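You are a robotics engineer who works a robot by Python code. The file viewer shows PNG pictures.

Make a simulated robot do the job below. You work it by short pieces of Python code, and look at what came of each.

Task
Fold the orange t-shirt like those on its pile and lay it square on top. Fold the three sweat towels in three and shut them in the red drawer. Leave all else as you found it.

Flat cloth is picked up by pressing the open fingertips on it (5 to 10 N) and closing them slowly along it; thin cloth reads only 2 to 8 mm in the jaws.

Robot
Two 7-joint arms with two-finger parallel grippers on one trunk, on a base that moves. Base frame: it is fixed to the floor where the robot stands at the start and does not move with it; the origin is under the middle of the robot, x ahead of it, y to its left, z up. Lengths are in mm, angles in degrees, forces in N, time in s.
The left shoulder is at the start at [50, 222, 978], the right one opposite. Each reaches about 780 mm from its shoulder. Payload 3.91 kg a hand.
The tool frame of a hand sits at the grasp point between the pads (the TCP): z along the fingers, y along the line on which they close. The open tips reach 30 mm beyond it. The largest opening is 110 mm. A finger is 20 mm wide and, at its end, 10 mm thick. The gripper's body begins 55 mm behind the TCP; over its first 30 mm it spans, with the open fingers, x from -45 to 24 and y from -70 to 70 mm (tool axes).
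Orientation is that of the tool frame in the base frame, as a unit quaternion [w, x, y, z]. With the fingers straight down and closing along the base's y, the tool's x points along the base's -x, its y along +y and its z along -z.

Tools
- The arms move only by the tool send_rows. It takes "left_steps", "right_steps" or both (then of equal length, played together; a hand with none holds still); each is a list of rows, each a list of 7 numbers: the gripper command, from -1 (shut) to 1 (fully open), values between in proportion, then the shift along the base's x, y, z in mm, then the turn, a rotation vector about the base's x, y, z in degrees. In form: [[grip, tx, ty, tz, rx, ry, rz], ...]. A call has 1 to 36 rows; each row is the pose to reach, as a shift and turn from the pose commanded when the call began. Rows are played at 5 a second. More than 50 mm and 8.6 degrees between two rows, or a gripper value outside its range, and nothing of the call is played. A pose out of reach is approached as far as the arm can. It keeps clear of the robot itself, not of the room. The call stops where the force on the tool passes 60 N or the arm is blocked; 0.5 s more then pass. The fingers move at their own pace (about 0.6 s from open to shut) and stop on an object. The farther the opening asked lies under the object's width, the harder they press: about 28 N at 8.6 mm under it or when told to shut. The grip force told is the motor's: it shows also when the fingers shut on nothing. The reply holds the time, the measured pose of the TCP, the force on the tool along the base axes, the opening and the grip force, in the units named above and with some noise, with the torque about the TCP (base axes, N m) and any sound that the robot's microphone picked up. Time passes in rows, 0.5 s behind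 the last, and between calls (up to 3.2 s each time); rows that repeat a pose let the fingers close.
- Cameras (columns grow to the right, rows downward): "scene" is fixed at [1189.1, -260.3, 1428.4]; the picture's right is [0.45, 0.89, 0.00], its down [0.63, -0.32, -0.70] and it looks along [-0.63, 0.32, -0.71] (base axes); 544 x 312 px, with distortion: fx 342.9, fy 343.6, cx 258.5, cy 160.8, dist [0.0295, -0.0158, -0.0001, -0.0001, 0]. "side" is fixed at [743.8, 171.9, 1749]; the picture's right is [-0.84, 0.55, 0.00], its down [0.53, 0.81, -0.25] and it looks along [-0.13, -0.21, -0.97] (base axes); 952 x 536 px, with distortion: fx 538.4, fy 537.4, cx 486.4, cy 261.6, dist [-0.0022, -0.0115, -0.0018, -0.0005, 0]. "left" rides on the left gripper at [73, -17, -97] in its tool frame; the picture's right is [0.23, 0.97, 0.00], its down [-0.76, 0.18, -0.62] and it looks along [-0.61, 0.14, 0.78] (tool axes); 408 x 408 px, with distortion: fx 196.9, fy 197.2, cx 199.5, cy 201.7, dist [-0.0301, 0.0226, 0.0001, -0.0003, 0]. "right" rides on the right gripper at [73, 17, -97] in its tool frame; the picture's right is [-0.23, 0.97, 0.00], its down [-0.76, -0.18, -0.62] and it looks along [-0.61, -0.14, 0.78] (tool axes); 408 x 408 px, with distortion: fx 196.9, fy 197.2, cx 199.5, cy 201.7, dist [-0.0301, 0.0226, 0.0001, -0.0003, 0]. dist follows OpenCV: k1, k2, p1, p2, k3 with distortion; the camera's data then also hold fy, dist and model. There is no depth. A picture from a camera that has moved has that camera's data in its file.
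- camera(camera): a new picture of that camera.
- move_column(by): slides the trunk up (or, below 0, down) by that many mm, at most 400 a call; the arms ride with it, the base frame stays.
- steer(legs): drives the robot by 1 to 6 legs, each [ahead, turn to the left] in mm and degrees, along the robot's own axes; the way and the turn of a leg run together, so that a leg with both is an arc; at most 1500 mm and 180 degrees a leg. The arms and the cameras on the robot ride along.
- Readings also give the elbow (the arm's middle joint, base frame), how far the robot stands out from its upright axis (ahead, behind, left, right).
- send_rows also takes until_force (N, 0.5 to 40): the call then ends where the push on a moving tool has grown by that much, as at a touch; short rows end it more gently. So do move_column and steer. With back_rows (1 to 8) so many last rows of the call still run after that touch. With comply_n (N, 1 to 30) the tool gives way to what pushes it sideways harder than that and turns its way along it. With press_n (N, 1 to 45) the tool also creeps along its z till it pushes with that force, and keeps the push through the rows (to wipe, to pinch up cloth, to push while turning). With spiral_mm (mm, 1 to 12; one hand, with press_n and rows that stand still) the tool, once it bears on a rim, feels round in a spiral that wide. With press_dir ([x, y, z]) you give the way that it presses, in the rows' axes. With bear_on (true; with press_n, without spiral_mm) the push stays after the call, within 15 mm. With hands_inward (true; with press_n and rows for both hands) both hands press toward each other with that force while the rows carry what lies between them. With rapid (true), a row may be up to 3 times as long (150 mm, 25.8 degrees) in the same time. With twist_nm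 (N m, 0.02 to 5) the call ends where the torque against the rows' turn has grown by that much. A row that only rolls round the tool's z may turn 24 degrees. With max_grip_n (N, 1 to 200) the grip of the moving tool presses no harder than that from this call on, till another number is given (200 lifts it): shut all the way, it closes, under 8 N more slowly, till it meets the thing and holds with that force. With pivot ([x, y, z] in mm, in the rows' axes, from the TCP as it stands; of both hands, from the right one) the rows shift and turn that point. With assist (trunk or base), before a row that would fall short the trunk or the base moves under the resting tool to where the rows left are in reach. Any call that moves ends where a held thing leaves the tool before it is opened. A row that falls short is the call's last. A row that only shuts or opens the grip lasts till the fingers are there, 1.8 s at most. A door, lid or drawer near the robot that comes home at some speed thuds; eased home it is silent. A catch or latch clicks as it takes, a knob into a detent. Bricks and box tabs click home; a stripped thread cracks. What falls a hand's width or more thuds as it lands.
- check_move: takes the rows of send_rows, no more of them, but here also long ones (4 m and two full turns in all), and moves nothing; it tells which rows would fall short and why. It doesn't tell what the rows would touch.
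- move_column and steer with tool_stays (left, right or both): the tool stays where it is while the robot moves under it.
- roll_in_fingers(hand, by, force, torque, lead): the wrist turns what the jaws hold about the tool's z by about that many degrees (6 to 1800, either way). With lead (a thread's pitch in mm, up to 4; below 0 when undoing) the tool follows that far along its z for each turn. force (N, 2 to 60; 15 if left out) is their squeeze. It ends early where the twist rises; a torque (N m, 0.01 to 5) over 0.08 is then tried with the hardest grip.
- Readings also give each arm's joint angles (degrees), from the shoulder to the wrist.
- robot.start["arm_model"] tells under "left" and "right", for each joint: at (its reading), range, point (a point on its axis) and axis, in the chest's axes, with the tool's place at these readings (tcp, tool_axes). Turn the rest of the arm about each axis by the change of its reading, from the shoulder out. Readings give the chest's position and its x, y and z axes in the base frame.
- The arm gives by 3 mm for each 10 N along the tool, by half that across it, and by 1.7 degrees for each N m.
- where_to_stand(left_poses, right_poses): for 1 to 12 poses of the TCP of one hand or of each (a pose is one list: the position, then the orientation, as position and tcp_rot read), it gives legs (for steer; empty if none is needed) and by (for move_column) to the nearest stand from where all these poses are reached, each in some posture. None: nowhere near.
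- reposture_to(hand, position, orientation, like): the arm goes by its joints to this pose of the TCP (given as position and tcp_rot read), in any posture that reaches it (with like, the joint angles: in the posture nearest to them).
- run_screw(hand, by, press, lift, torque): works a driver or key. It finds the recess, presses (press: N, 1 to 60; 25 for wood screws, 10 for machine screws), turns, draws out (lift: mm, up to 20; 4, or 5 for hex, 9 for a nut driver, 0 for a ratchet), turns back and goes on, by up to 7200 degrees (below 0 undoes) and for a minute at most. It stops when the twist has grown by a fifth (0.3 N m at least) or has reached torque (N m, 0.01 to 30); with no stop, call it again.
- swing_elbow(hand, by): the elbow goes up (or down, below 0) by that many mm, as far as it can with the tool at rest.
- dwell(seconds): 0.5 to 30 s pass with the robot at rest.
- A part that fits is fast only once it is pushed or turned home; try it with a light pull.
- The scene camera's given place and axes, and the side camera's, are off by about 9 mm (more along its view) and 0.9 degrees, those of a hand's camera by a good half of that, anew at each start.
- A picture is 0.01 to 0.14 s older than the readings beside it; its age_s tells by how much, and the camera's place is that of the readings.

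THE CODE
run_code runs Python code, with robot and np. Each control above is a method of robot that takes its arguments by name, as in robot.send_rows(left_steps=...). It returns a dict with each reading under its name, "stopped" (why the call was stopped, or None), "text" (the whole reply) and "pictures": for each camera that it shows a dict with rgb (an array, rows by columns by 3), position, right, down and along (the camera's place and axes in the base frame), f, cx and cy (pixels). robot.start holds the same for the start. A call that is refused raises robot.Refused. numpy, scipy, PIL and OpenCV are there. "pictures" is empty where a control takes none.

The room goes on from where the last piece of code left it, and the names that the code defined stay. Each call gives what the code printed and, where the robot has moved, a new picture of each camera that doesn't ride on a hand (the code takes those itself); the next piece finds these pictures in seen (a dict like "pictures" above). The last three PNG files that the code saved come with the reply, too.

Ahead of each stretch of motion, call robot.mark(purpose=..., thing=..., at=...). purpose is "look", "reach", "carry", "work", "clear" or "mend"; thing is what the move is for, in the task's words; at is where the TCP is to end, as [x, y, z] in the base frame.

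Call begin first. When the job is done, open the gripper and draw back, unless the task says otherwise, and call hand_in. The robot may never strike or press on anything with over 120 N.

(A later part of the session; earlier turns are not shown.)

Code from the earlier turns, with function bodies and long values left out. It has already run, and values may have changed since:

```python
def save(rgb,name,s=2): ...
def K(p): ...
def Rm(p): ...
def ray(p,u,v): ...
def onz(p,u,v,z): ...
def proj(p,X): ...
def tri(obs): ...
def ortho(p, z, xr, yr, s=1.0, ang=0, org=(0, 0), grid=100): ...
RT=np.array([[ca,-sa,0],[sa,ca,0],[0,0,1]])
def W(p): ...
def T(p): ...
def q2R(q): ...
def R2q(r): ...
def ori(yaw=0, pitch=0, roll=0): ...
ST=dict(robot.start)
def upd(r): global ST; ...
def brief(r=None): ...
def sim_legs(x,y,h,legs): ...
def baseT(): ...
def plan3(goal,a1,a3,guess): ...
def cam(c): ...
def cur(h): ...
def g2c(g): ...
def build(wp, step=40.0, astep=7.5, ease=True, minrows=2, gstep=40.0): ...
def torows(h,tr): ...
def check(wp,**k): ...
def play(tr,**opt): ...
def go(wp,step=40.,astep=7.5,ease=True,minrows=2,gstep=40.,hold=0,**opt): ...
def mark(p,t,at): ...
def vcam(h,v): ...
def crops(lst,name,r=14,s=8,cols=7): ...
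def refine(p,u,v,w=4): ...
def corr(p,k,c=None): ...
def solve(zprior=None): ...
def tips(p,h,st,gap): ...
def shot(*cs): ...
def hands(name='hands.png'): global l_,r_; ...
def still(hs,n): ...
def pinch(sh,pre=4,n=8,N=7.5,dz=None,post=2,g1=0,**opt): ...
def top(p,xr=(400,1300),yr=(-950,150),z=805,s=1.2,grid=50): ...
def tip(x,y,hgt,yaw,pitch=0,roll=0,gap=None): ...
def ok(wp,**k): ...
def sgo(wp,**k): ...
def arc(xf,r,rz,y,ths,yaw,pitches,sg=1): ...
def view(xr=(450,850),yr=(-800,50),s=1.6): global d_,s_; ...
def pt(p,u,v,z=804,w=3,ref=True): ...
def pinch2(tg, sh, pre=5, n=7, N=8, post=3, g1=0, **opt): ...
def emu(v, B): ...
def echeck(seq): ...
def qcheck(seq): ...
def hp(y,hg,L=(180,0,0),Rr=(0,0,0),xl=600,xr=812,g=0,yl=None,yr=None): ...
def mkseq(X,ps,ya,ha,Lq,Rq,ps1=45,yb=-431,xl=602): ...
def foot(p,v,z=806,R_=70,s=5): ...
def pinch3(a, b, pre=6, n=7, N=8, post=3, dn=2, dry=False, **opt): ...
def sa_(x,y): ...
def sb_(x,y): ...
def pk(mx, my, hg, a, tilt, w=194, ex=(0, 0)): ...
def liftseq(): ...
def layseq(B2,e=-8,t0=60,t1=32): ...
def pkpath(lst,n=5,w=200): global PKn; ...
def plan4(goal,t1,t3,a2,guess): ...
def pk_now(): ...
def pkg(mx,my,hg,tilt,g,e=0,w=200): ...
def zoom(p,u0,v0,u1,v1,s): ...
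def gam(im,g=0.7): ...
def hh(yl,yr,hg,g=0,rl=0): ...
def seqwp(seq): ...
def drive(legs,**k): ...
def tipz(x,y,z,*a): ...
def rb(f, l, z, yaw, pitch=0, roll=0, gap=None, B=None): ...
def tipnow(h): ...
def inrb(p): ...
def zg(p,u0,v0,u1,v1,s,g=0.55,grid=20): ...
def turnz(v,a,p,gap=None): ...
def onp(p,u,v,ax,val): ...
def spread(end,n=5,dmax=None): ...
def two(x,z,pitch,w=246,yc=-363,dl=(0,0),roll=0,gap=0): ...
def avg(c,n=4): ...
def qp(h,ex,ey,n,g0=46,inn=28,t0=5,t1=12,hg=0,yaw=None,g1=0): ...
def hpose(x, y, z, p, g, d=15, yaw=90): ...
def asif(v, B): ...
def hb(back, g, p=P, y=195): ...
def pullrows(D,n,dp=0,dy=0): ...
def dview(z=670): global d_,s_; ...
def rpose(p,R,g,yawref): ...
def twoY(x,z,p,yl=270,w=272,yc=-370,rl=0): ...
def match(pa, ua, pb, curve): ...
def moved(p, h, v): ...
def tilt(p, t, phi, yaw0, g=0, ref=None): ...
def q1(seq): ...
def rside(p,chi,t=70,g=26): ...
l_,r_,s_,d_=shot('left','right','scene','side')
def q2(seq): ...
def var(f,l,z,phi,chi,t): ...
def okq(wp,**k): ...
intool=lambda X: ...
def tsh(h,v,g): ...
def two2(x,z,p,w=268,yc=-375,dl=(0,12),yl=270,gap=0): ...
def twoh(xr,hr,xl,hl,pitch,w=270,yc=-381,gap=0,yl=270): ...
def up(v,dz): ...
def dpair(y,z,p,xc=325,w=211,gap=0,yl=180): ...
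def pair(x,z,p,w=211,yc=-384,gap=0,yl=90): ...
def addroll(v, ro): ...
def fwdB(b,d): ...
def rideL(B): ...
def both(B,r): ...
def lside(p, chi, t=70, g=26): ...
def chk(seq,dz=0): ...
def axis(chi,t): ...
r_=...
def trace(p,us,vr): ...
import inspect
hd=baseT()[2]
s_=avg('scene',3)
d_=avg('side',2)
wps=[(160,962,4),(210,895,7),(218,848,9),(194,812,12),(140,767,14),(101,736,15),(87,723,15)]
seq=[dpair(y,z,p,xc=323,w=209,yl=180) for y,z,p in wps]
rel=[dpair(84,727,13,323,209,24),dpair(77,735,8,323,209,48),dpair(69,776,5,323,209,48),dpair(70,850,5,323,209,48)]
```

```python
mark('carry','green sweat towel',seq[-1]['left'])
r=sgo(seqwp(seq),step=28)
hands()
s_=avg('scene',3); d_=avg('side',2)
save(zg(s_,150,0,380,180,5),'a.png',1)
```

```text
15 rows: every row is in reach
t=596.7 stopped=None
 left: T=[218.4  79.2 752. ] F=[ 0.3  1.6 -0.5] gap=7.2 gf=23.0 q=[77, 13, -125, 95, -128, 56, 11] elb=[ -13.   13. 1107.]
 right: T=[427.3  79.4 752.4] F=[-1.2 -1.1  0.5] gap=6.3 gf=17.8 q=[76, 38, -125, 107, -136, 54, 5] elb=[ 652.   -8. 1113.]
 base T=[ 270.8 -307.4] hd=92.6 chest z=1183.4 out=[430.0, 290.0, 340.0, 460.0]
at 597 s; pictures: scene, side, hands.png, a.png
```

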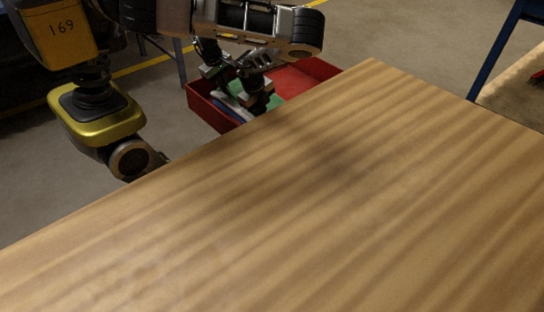

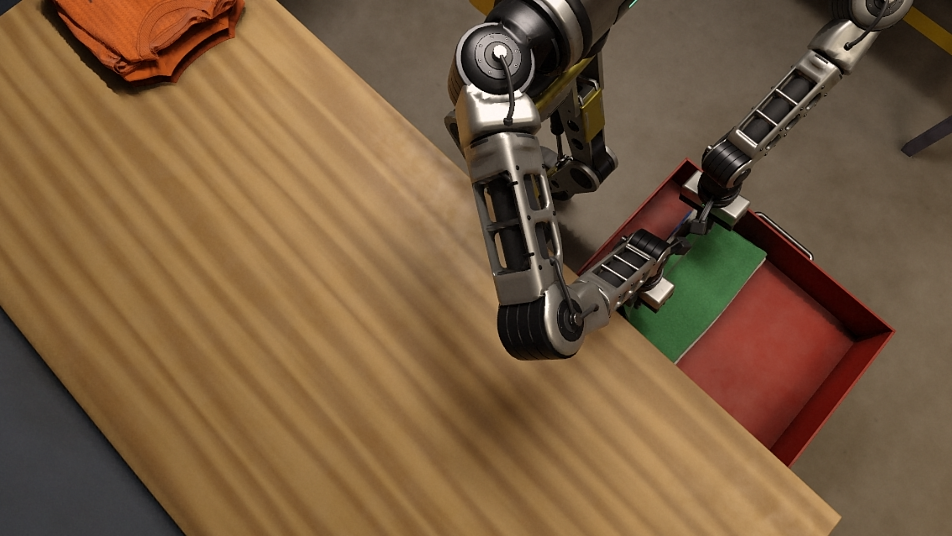

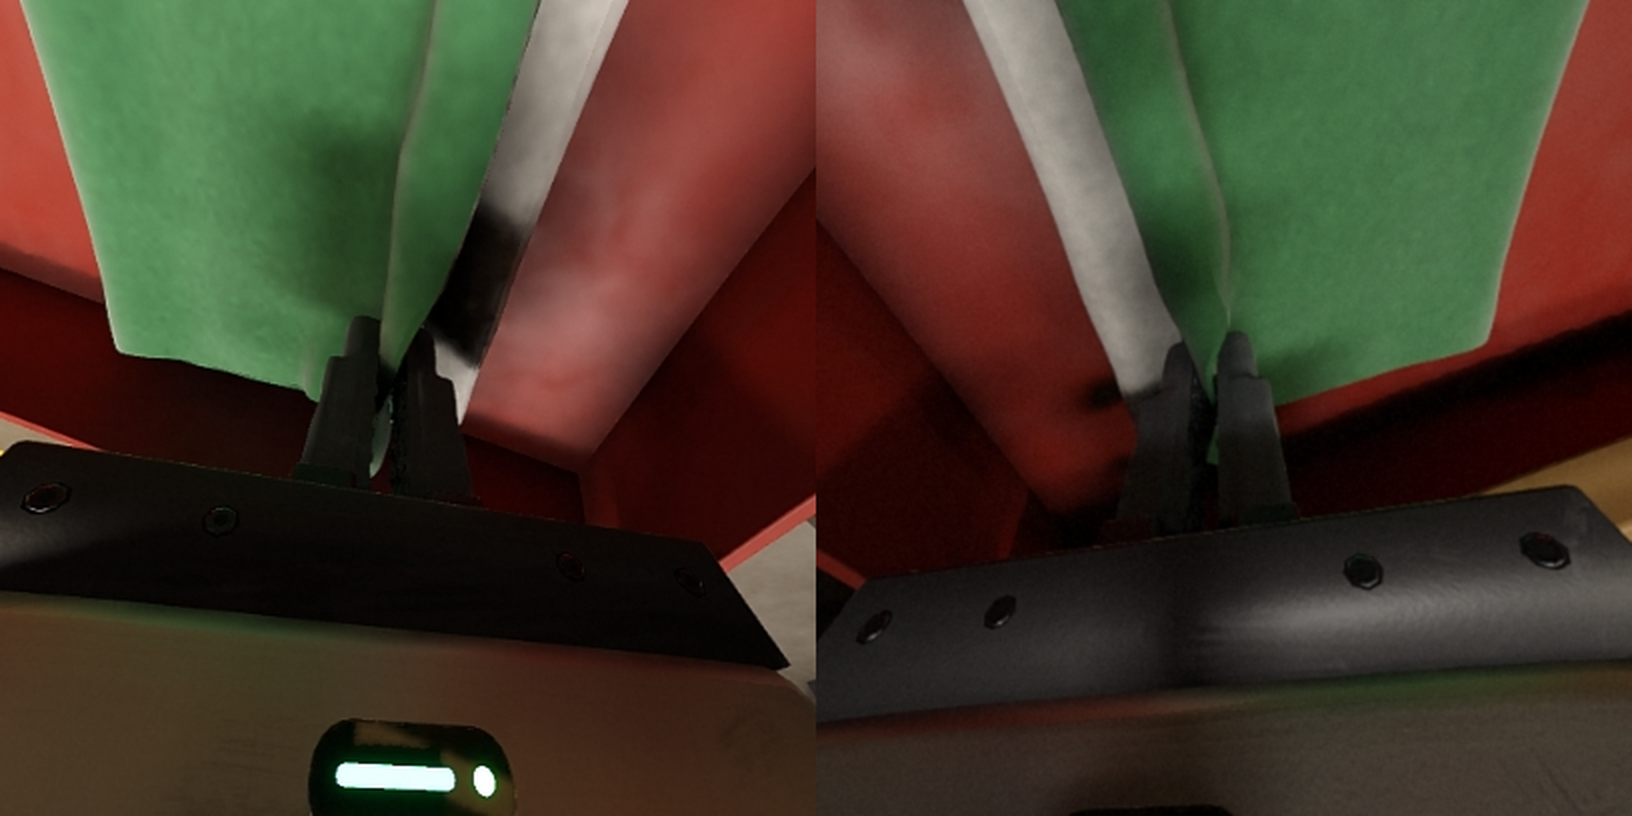

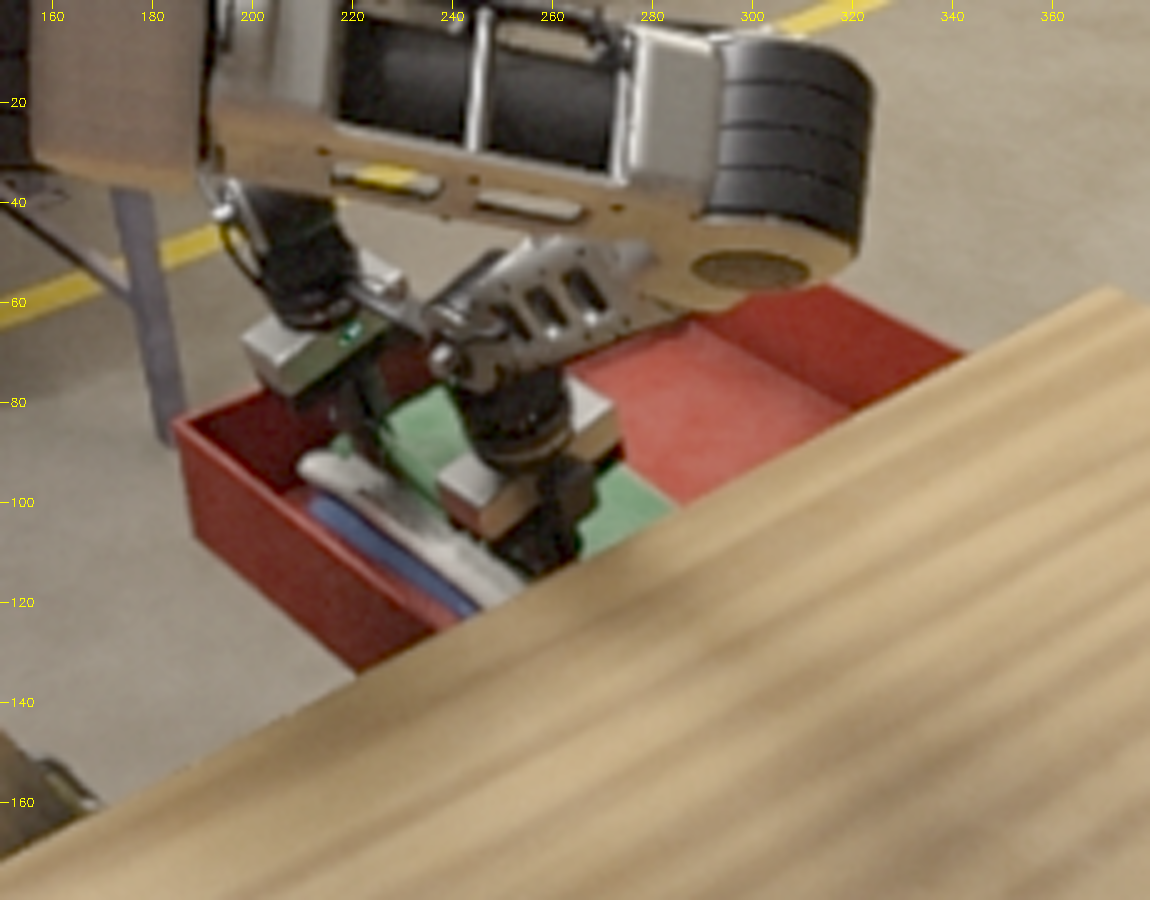

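```python
mark('clear','green sweat towel',rel[-1]['left'])
r=sgo(seqwp(rel),step=26,gstep=16)
dview(715)
save(zg(s_,150,0,380,180,5),'b.png',1)
```

```text
9 rows: every row is in reach
t=599.4 stopped=None
 left: T=[218.4  68.1 880.2] F=[-0.8 -0.3 -1.7] gap=48.0 gf=0.0 q=[93, 19, -116, 107, -100, 65, -1] elb=[ -43.   16. 1190.]
 right: T=[427.5  67.4 879.3] F=[-0.7 -1.4 -1.1] gap=48.3 gf=0.1 q=[94, 45, -120, 120, -107, 65, -8] elb=[ 679.  -18. 1192.]
 base T=[ 270.8 -307.4] hd=92.6 chest z=1184.2 out=[430.0, 290.0, 360.0, 490.0]
at 599 s; pictures: scene, side, hands.png, a.png, b.png
```

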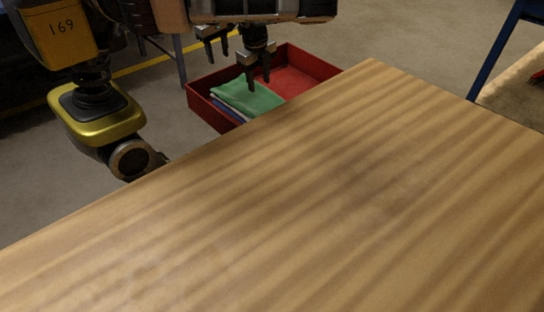

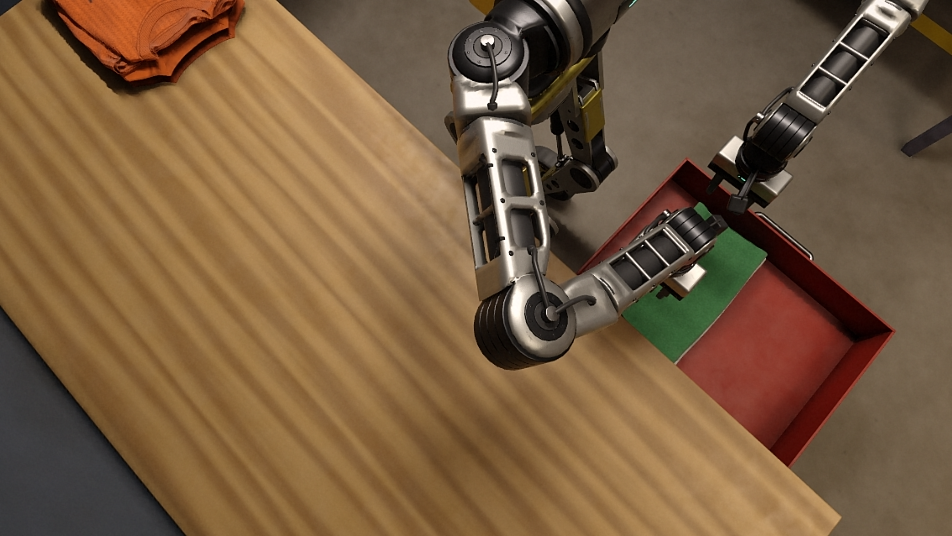

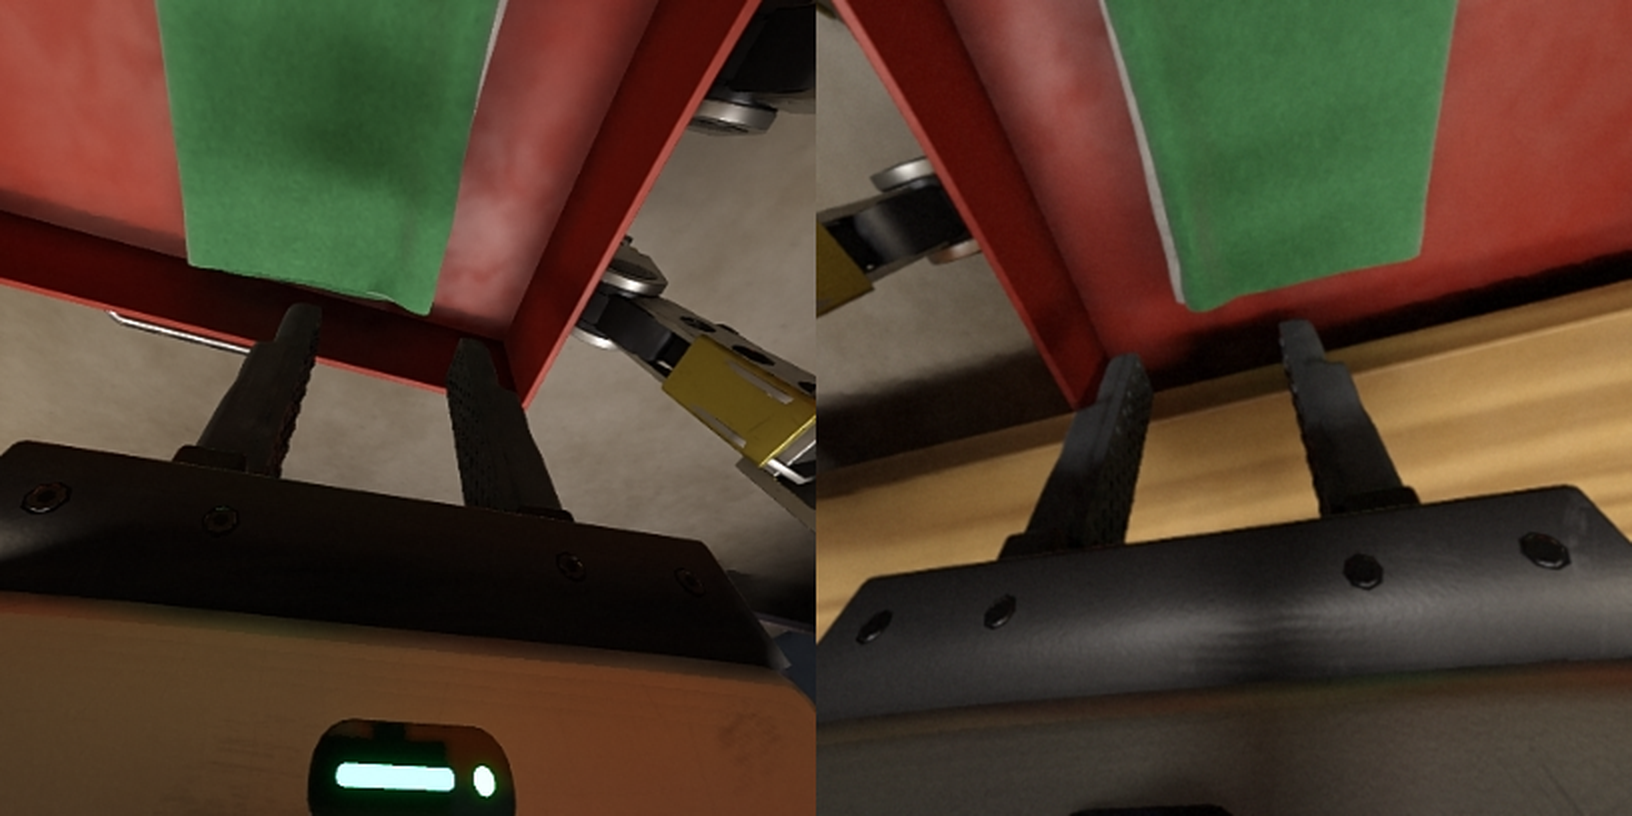

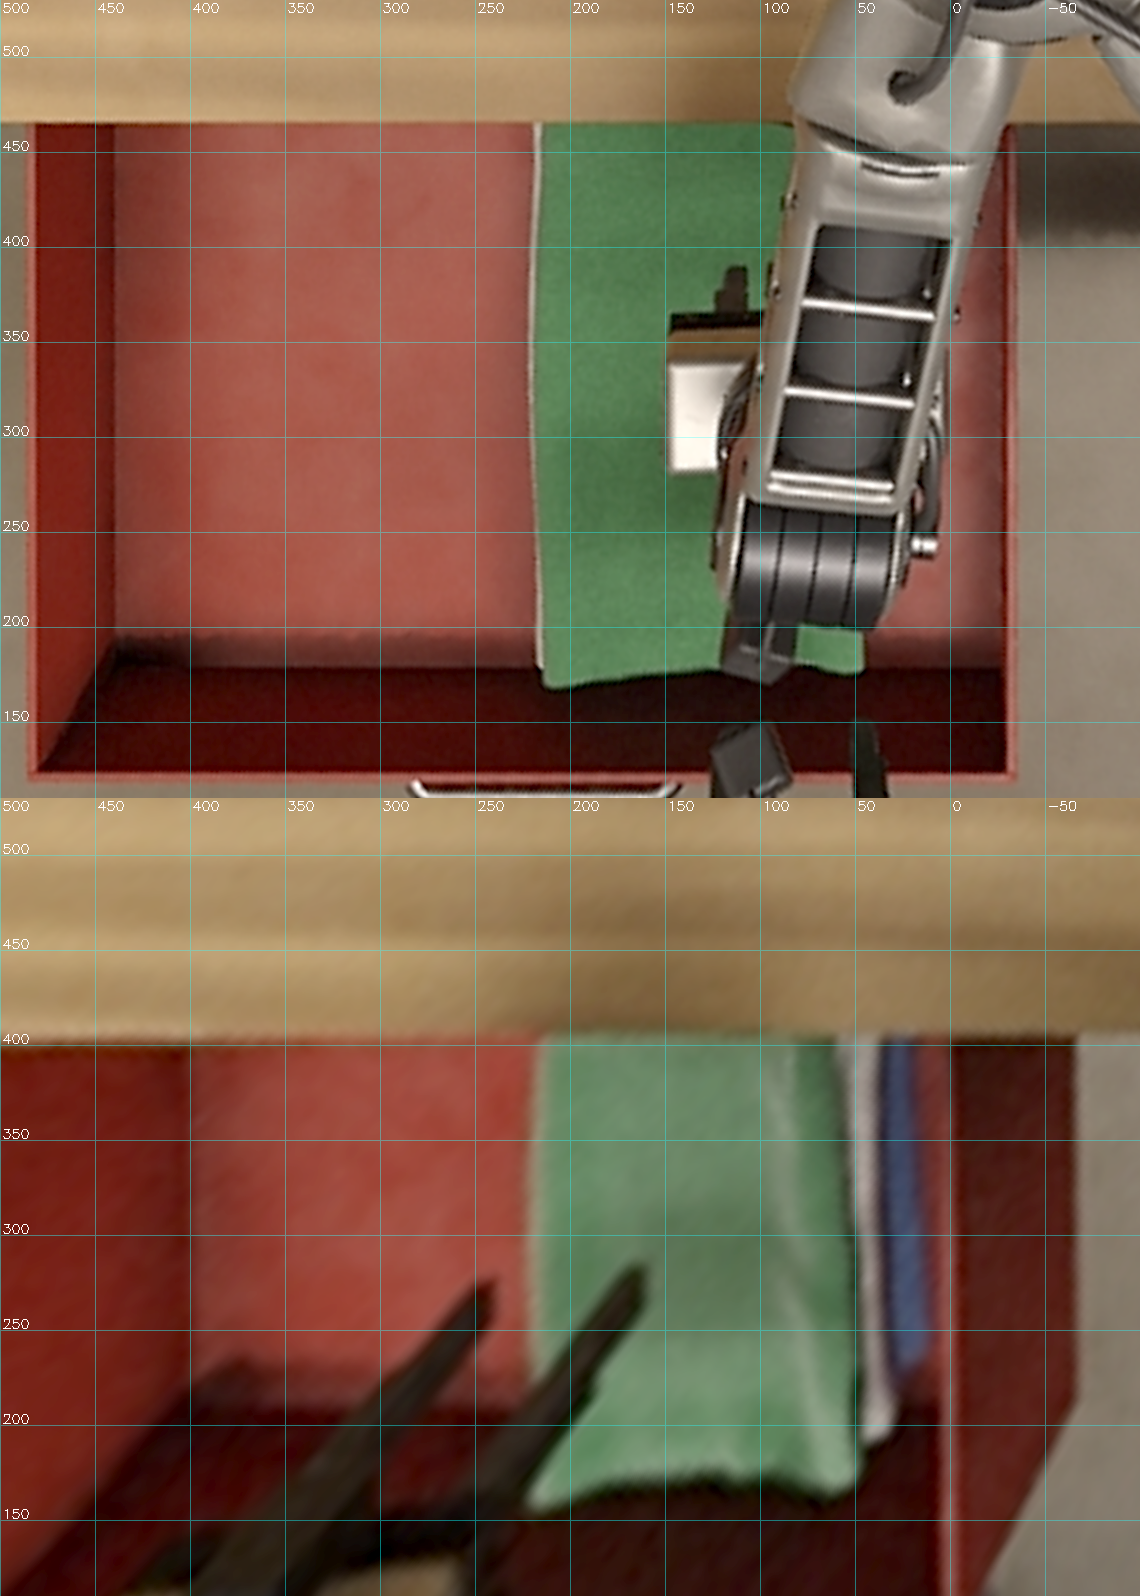

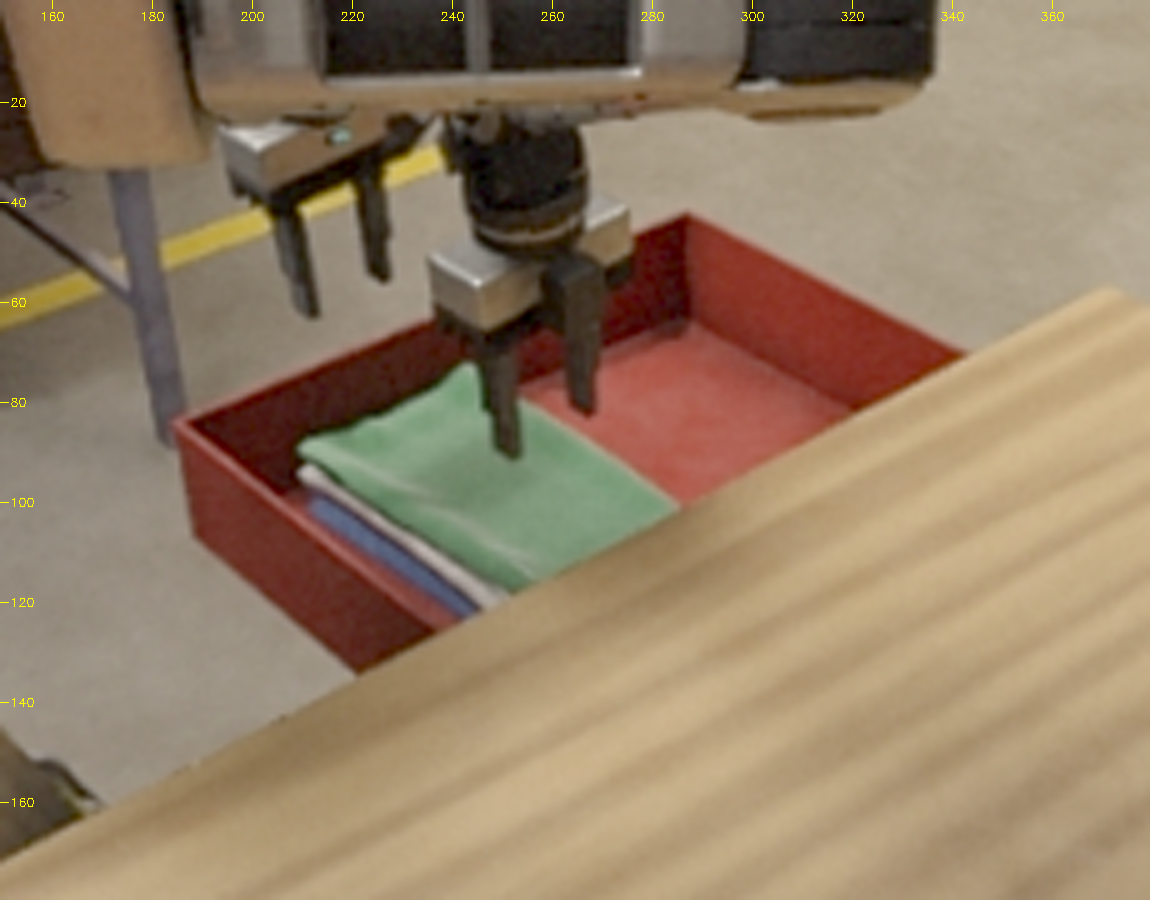

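```python
save(zg(d_,660,170,790,290,7),'a.png',1)
X,e=tri([(s_,209.5,89),(l_,213,156),(d_,698,203)]);print('near-left',T(X).round(0),e)
X,e=tri([(s_,243,72.5),(l_,94,132),(d_,767,255)]);print('far-left',T(X).round(0),e)
print('right end',onp(r_,190,155,2,722).round(0),onp(r_,302,126,2,715).round(0))
print(ST['chest position'], robot.start['chest position'])
am=robot.start['arm_model']['left']; print(am)
```

```text
near-left [181.  47. 721.] [2.1, 2.4, 3.8]
far-left [172. 212. 723.] [3.5, 2.5, 3.8]
right end [465.  62. 722.] [467. 215. 715.]
[332.0, -243.0, 1184.2] [0.0, 0.0, 978.1]
{'at': [123.55, 43.84, -97.21, 110.28, -61.7, 96.9, -113.27], 'range': [[-66.0, 170.0], [-23.0, 147.0], [-147.0, 147.0], [2.0, 144.0], [-164.0, 164.0], [-115.0, 115.0], [-172.0, 172.0]], 'point': [[50.0, 157.8, 0.0], [50.0, 222.2, 0.0], [103.7, 284.1, 35.6], [241.7, 414.1, 124.1], [293.8, 338.1, 144.6], [370.9, 159.6, 168.0], [370.8, 159.6, 113.0]], 'axis': [[0.0, -1.0, 0.0], [-0.5526, 0.0, 0.8334], [-0.6011, -0.6926, -0.3986], [0.4758, 0.0906, -0.8749], [-0.394, 0.9113, -0.1199], [0.918, 0.3967, -0.0015], [0.0015, 0.0004, 1.0]], 'slides': [False, False, False, False, False, False, False], 'tcp': [370.6, 159.6, -22.0], 'tool_axes': [[-1.0, -0.0017, 0.0015], [-0.0017, 1.0, -0.0004], [-0.0015, -0.0004, -1.0]]}
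at 599 s; pictures: a.png
```

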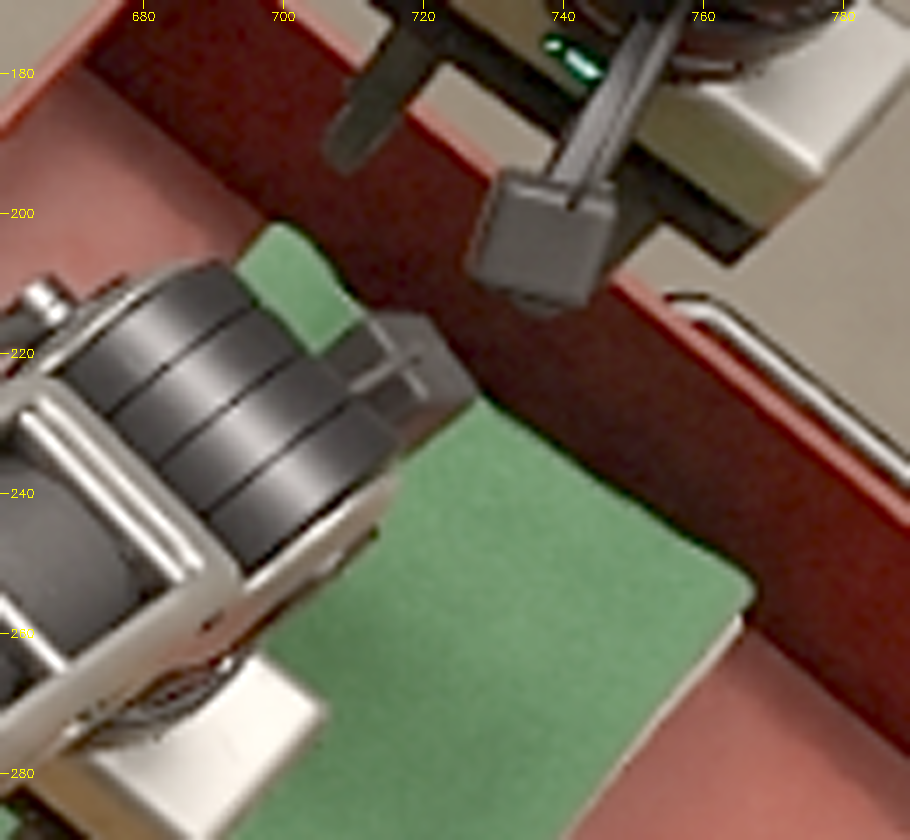

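```python
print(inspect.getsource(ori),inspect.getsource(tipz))
def axes(v):
    M=RT.T@ori(*v[3:6]).as_matrix();return M
def bodyx(v):
    M=axes(v);p=np.array(v[:3])
    pts=[p+M@np.array([a,b,c]) for a in(-45,24) for b in(-70,70) for c in(-55,-85)]
    cam_=p+M@np.array([73,-17,-97])
    k=np.argmax([q[0] for q in pts])
    return pts[k].round(0),cam_.round(0)
RR=tipz(545,50,975,0,0,5,60)
for y in (80,110,180):
  for (p,r_) in ((58,39),(62,45),(55,45)):
    for yaw in (180,200,215):
        z=730 if y<150 else 740
        sq=[{'left':tipz(150,70,838,185,20,15,20),'right':tipz(480,62,905,0,0,5,55)},
            {'left':tipz(98,y-6,785,yaw,p-10,r_-8,0),'right':tipz(530,52,960,0,0,5,60)},
            {'left':tipz(125,y,z,yaw,p,r_,0),'right':RR}]
        sq+=[{'left':tipz(x,y,z,yaw,p,r_,0),'right':RR} for x in (220,320,420,480,525)]
        print(y,p,r_,yaw,chk(sq),bodyx(tipz(506,y,z,yaw,p,r_,0)),axes(sq[-1]['left'])[:,1].round(2))
```

```text
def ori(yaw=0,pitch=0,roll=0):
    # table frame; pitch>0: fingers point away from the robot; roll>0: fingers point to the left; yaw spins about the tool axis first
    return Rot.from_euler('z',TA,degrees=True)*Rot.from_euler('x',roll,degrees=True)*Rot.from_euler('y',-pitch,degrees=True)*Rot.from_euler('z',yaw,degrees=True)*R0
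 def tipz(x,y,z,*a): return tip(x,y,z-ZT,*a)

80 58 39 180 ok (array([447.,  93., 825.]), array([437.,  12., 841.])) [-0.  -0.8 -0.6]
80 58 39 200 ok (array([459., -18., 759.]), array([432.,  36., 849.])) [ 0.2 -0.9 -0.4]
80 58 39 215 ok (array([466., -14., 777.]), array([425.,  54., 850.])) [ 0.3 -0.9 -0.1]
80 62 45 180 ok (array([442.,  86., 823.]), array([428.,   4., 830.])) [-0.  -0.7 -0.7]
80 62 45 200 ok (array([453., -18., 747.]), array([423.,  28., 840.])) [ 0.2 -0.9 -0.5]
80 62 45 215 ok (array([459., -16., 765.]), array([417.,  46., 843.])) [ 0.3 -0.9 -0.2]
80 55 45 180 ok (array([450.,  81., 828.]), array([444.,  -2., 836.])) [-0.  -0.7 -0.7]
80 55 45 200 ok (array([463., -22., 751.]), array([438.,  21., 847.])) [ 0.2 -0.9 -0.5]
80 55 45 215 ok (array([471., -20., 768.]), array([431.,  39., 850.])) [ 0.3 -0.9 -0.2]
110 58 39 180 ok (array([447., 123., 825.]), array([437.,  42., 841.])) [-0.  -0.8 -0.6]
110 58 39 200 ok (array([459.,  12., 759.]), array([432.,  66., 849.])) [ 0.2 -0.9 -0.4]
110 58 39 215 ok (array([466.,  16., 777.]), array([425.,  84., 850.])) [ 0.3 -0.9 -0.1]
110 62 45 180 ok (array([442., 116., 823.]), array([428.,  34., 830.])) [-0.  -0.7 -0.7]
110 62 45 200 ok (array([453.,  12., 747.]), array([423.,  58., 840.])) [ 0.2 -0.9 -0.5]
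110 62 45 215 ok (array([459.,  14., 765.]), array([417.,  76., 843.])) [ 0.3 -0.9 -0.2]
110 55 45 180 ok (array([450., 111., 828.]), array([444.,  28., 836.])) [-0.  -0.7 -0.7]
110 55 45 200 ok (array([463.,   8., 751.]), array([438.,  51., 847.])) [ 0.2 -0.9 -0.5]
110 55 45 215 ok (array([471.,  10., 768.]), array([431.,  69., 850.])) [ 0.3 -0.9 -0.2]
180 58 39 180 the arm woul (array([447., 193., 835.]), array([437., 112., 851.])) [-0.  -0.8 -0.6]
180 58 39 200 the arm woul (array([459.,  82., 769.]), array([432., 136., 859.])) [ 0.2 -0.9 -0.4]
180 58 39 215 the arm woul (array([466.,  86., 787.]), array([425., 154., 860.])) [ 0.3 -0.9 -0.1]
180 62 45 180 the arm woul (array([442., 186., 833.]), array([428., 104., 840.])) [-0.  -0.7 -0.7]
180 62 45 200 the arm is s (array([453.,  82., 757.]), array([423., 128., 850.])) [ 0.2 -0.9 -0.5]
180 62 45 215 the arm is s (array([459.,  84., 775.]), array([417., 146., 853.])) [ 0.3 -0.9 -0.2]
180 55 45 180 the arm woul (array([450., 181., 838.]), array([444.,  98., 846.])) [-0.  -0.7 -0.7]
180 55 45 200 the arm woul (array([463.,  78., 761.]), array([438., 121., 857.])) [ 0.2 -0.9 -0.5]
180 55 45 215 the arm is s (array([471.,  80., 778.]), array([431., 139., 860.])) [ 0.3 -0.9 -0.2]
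at 599 s; pictures: scene, side
```

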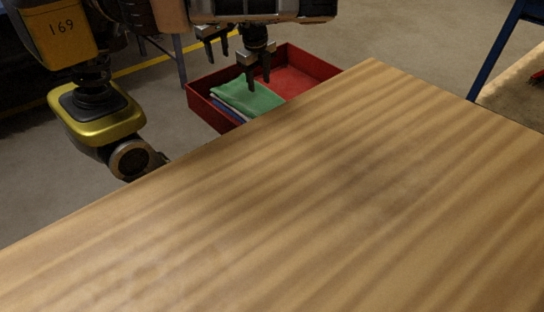

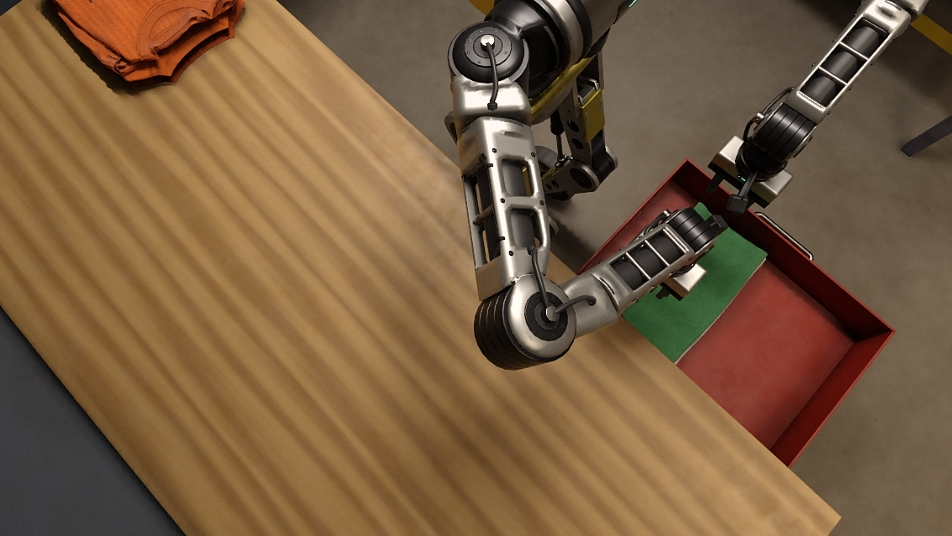

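```python
y,p,r_,yaw,z=105,58,39,200,728
sq=[{'left':tipz(150,76,836,187,22,16,20),'right':tipz(480,62,905,0,0,5,70)},
    {'left':tipz(104,y-10,778,197,p-10,r_-7,0),'right':tipz(530,52,960,0,0,5,100)},
    {'left':tipz(126,y,z,yaw,p,r_,0),'right':tipz(545,50,975,0,0,5,110)}]
PUSH=lambda x:tipz(x,105,728,200,58,39,0)
mark('reach','red drawer',sq[-1]['left'])
r=sgo(seqwp(sq),step=36,astep=7.5)
print(tipnow('left'))
hands()
```

```text
10 rows: every row is in reach
t=601.9 stopped=None
 left: T=[101.3  94.5 740. ] F=[ 1.4  0.7 -1.4] gap=0.0 gf=21.1 q=[65, 42, -134, 77, -133, -39, -8] elb=[-148.  -72. 1074.]
 right: T=[ 544.3   47.6 1005.3] F=[-1.8 -1.6 -2.5] gap=110.0 gf=0.0 q=[117, 74, -117, 130, -89, 82, -34] elb=[ 769. -148. 1219.]
 base T=[ 270.8 -307.4] hd=92.6 chest z=1183.7 out=[450.0, 290.0, 480.0, 570.0]
[126.7 104.4 727.5]
at 602 s; pictures: scene, side, hands.png
```

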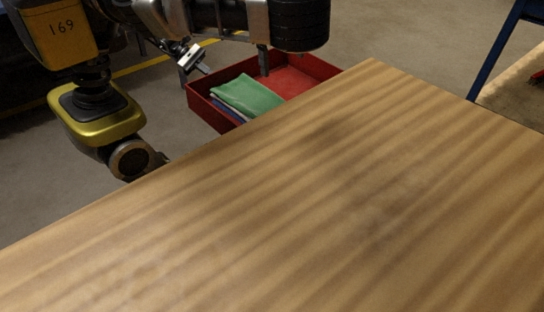

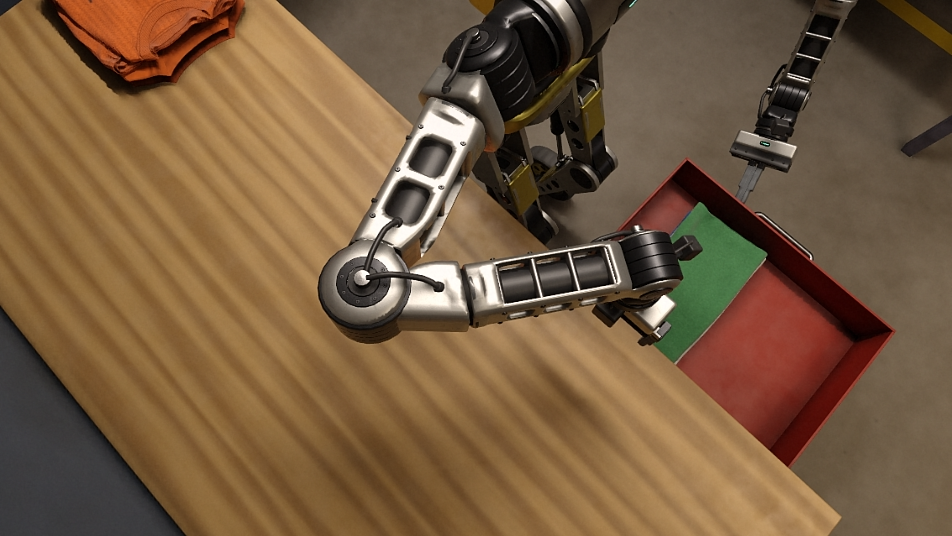

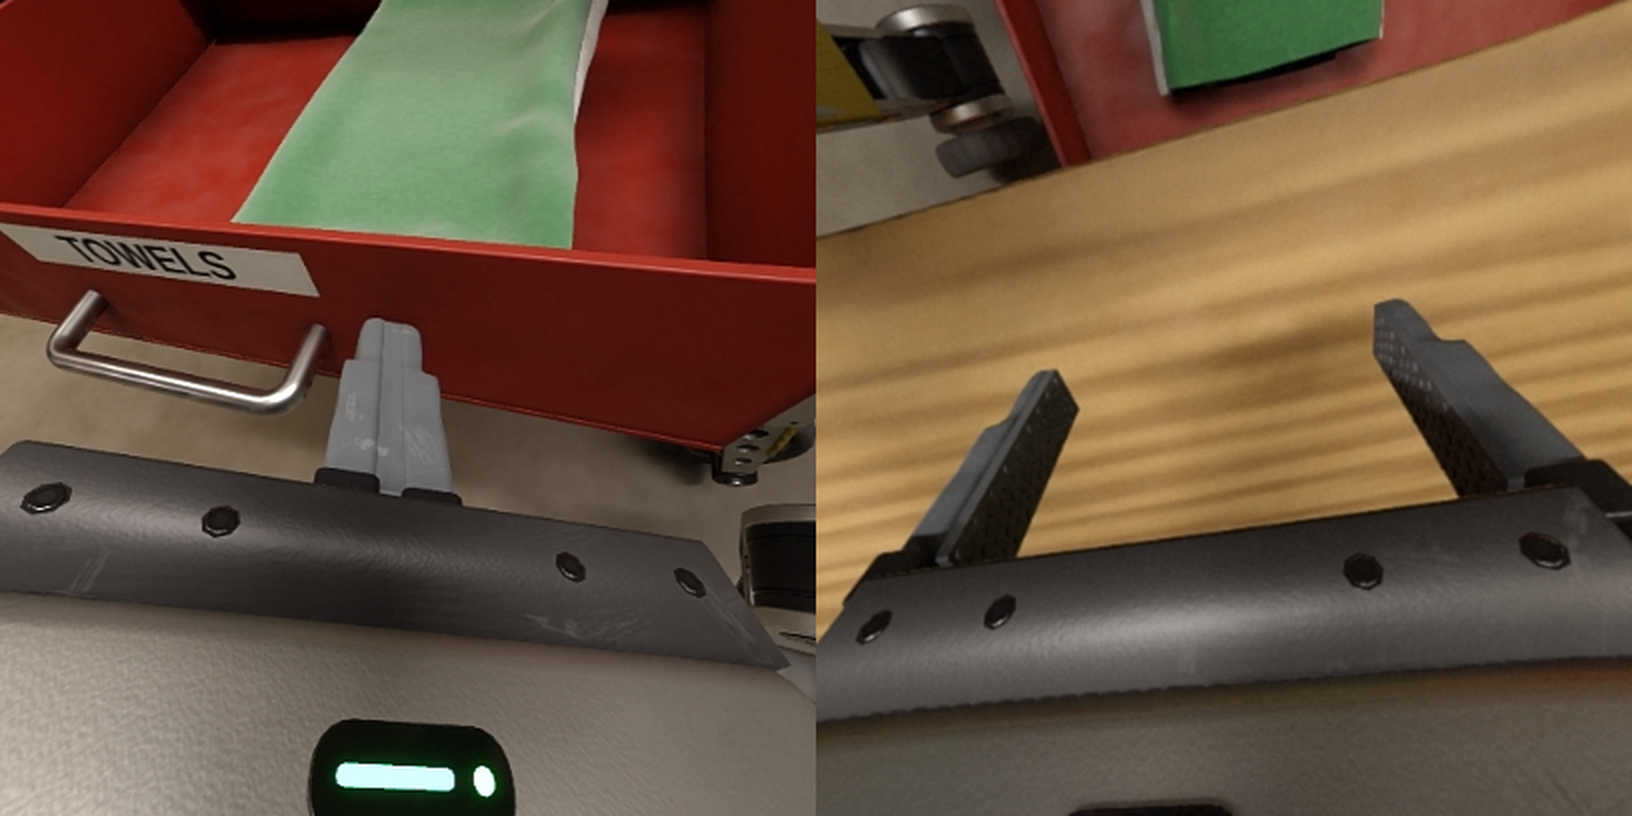

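```python
print(onp(l_,204,124,2,760).round(0),onp(l_,300,131,2,760).round(0))
inc=[5,8,8,10,15,20]+[25]*10+[20,14,8]
xs=126+np.cumsum(inc)
tr={'left':np.array([PUSH(x) for x in xs],float)}
c=robot.check_move(left_steps=torows('left',tr['left']));print(c['text'][:200])
if 'every row' in c['text']:
    mark('work','red drawer',PUSH(506))
    r=play(tr);brief(r);print([l for l in r['text'].split('\n') if 'sound' in l.lower() or 'heard' in l.lower()])
    print(tipnow('left'))
    hands()
```

```text
[143.  97. 760.] [144.  41. 760.]
every row is in reach
t=606.1 stopped=None
 left: T=[449.3  94.6 740.2] F=[-18.   -7.1   6.3] gap=0.0 gf=21.4 q=[42, 0, -98, 58, -114, -3, -40] elb=[ 61. -69. 963.]
 right: T=[ 544.1   46.5 1005.6] F=[-0.8 -1.2 -1.2] gap=110.0 gf=0.0 q=[117, 75, -117, 130, -90, 82, -34] elb=[ 769. -148. 1219.]
 base T=[ 270.8 -307.4] hd=92.6 chest z=1183.6 out=[440.0, 290.0, 290.0, 570.0]
[]
[474.8 104.5 727.8]
at 606 s; pictures: scene, side, hands.png
```

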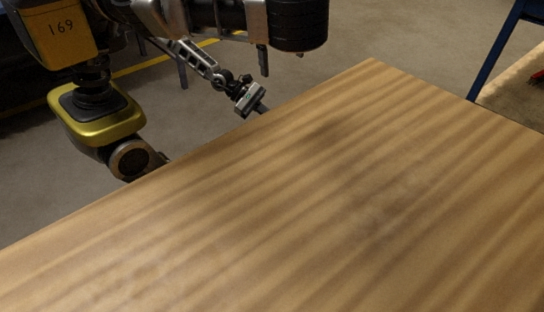

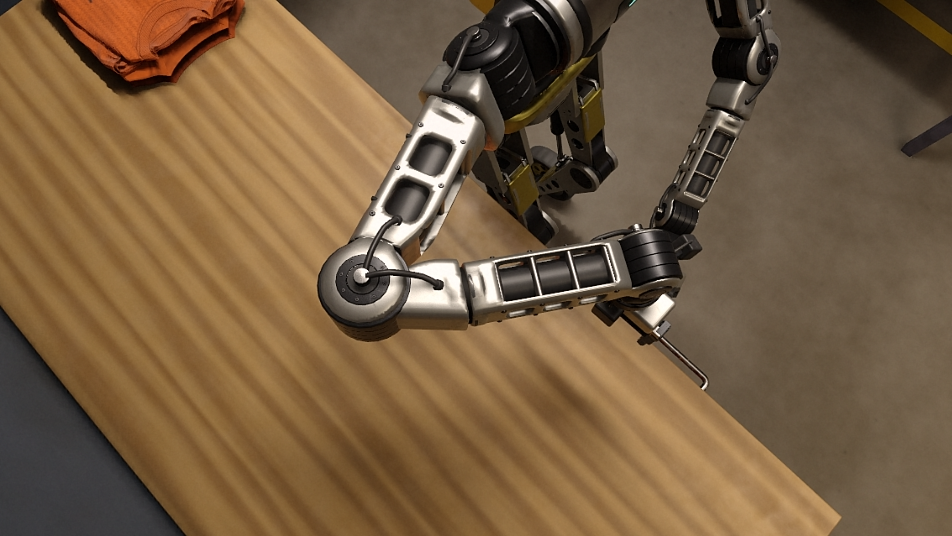

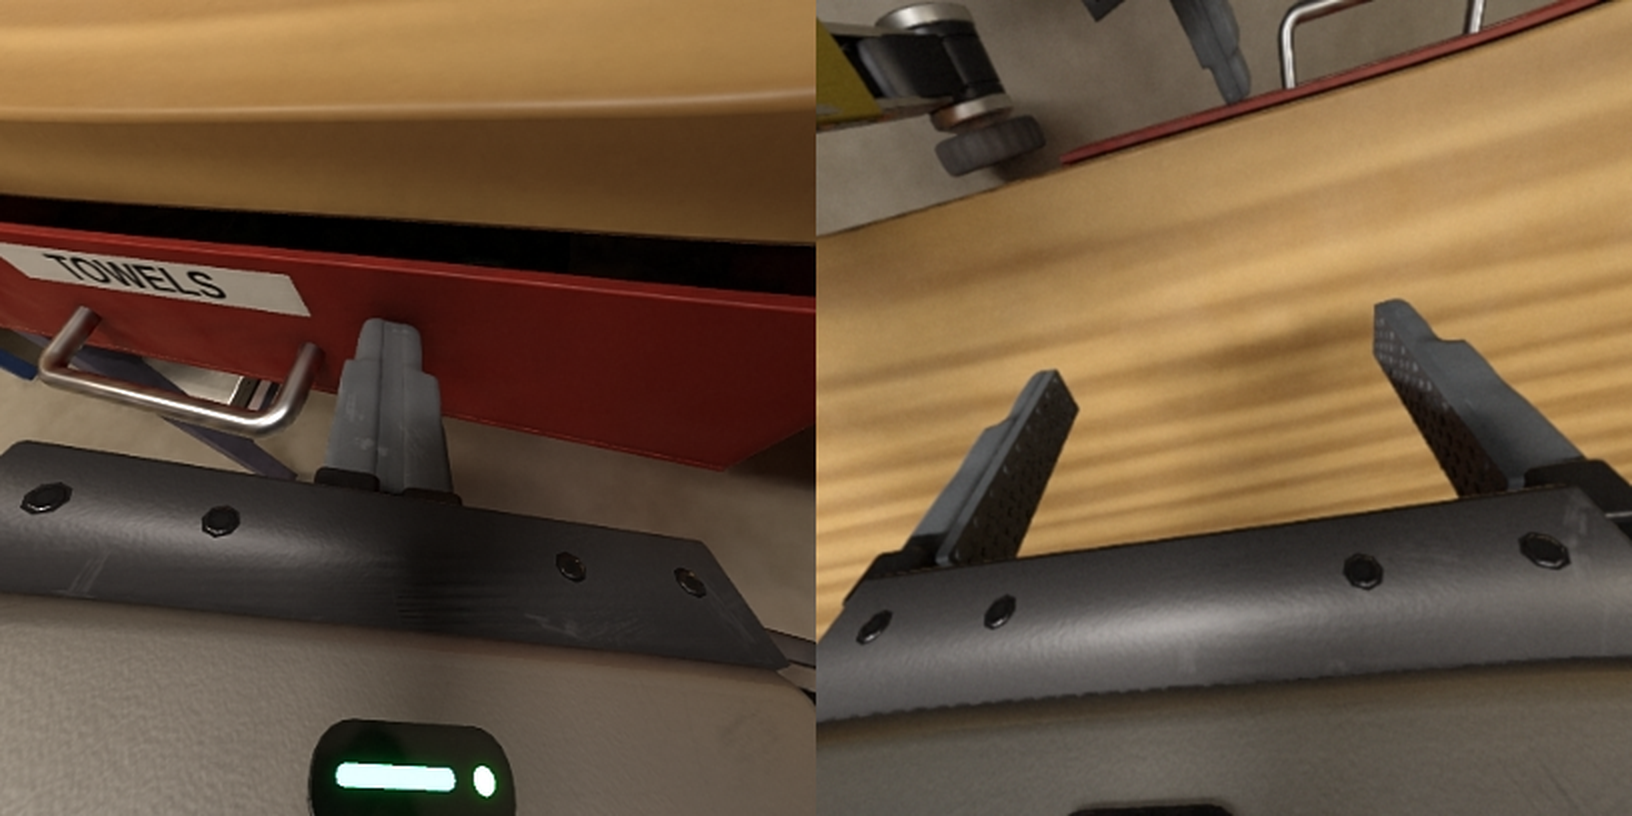

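```python
rows=[[-1,*map(float,RT@np.array([d,0,0])),0,0,0] for d in (5,10,15,20,24,28,31,34,37,40,43)]
mark('work','red drawer',PUSH(506))
r=upd(robot.send_rows(left_steps=rows,until_force=12));brief(r)
print(r['text'])
print(tipnow('left'))
hands()
```

```text
t=608.6 stopped=stopped in row 10 (left hand): the force on the tool changed by as much as was asked; the commanded pose now lies on the row's line, as far along as the tool got
 left: T=[480.8  95.1 739.1] F=[-4.3  0.   0. ] gap=0.0 gf=21.3 q=[44, -7, -102, 51, -113, -6, -36] elb=[ 95. -64. 971.]
 right: T=[ 545.2   47.1 1005.2] F=[-0.5 -1.  -0.3] gap=110.0 gf=0.0 q=[117, 75, -117, 130, -90, 82, -34] elb=[ 770. -148. 1219.]
 base T=[ 271.  -307.3] hd=92.6 chest z=1183.5 out=[440.0, 290.0, 290.0, 570.0]
t: 608.6
left_position: [448.8, 196.9, 739.1]
left_tcp_rot: [-0.26, 0.837, 0.072, 0.475]
left_force: [-4.2, -0.9, 0.0]
left_moment: [-0.37, -0.11, 0.31]
left_finger_gap: 0.0
left_grip_force: 21.3
left_joint angles: [44.3, -7.1, -102.2, 50.6, -112.6, -5.6, -36.4]
left_elbow: [107.0, -42.0, 971.0]
right_position: [522.1, 164.0, 1005.2]
right_tcp_rot: [-0.004, -0.108, 0.993, 0.043]
right_force: [-0.3, -1.1, -0.3]
right_moment: [0.36, -0.19, 0.02]
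right_finger_gap: 110.0
right_grip_force: 0.0
right_joint angles: [116.9, 74.6, -117.1, 129.5, -89.5, 82.1, -34.0]
right_elbow: [784.0, 22.0, 1219.0]
left joints allow a turn about the tool's z of: [170.0, -220.0]
trunk travel left (down, up): [-426.0, 57.0]
robot x, y, heading: [331.1, -241.4, 105.1]
stands out: [440.0, 290.0, 290.0, 570.0]
chest position: [331.9, -243.1, 1183.5]
chest axes: [[-0.2568, 0.9665, 0.0001], [-0.9665, -0.2568, -0.0003], [-0.0003, -0.0002, 1.0]]
stops so far: 1
stopped in row 10 (left hand): the force on the tool changed by as much as was asked; the commanded pose now lies on the row's line, as far along as the tool got
[506.3 104.9 726.7]
at 609 s; pictures: scene, side, hands.png
```

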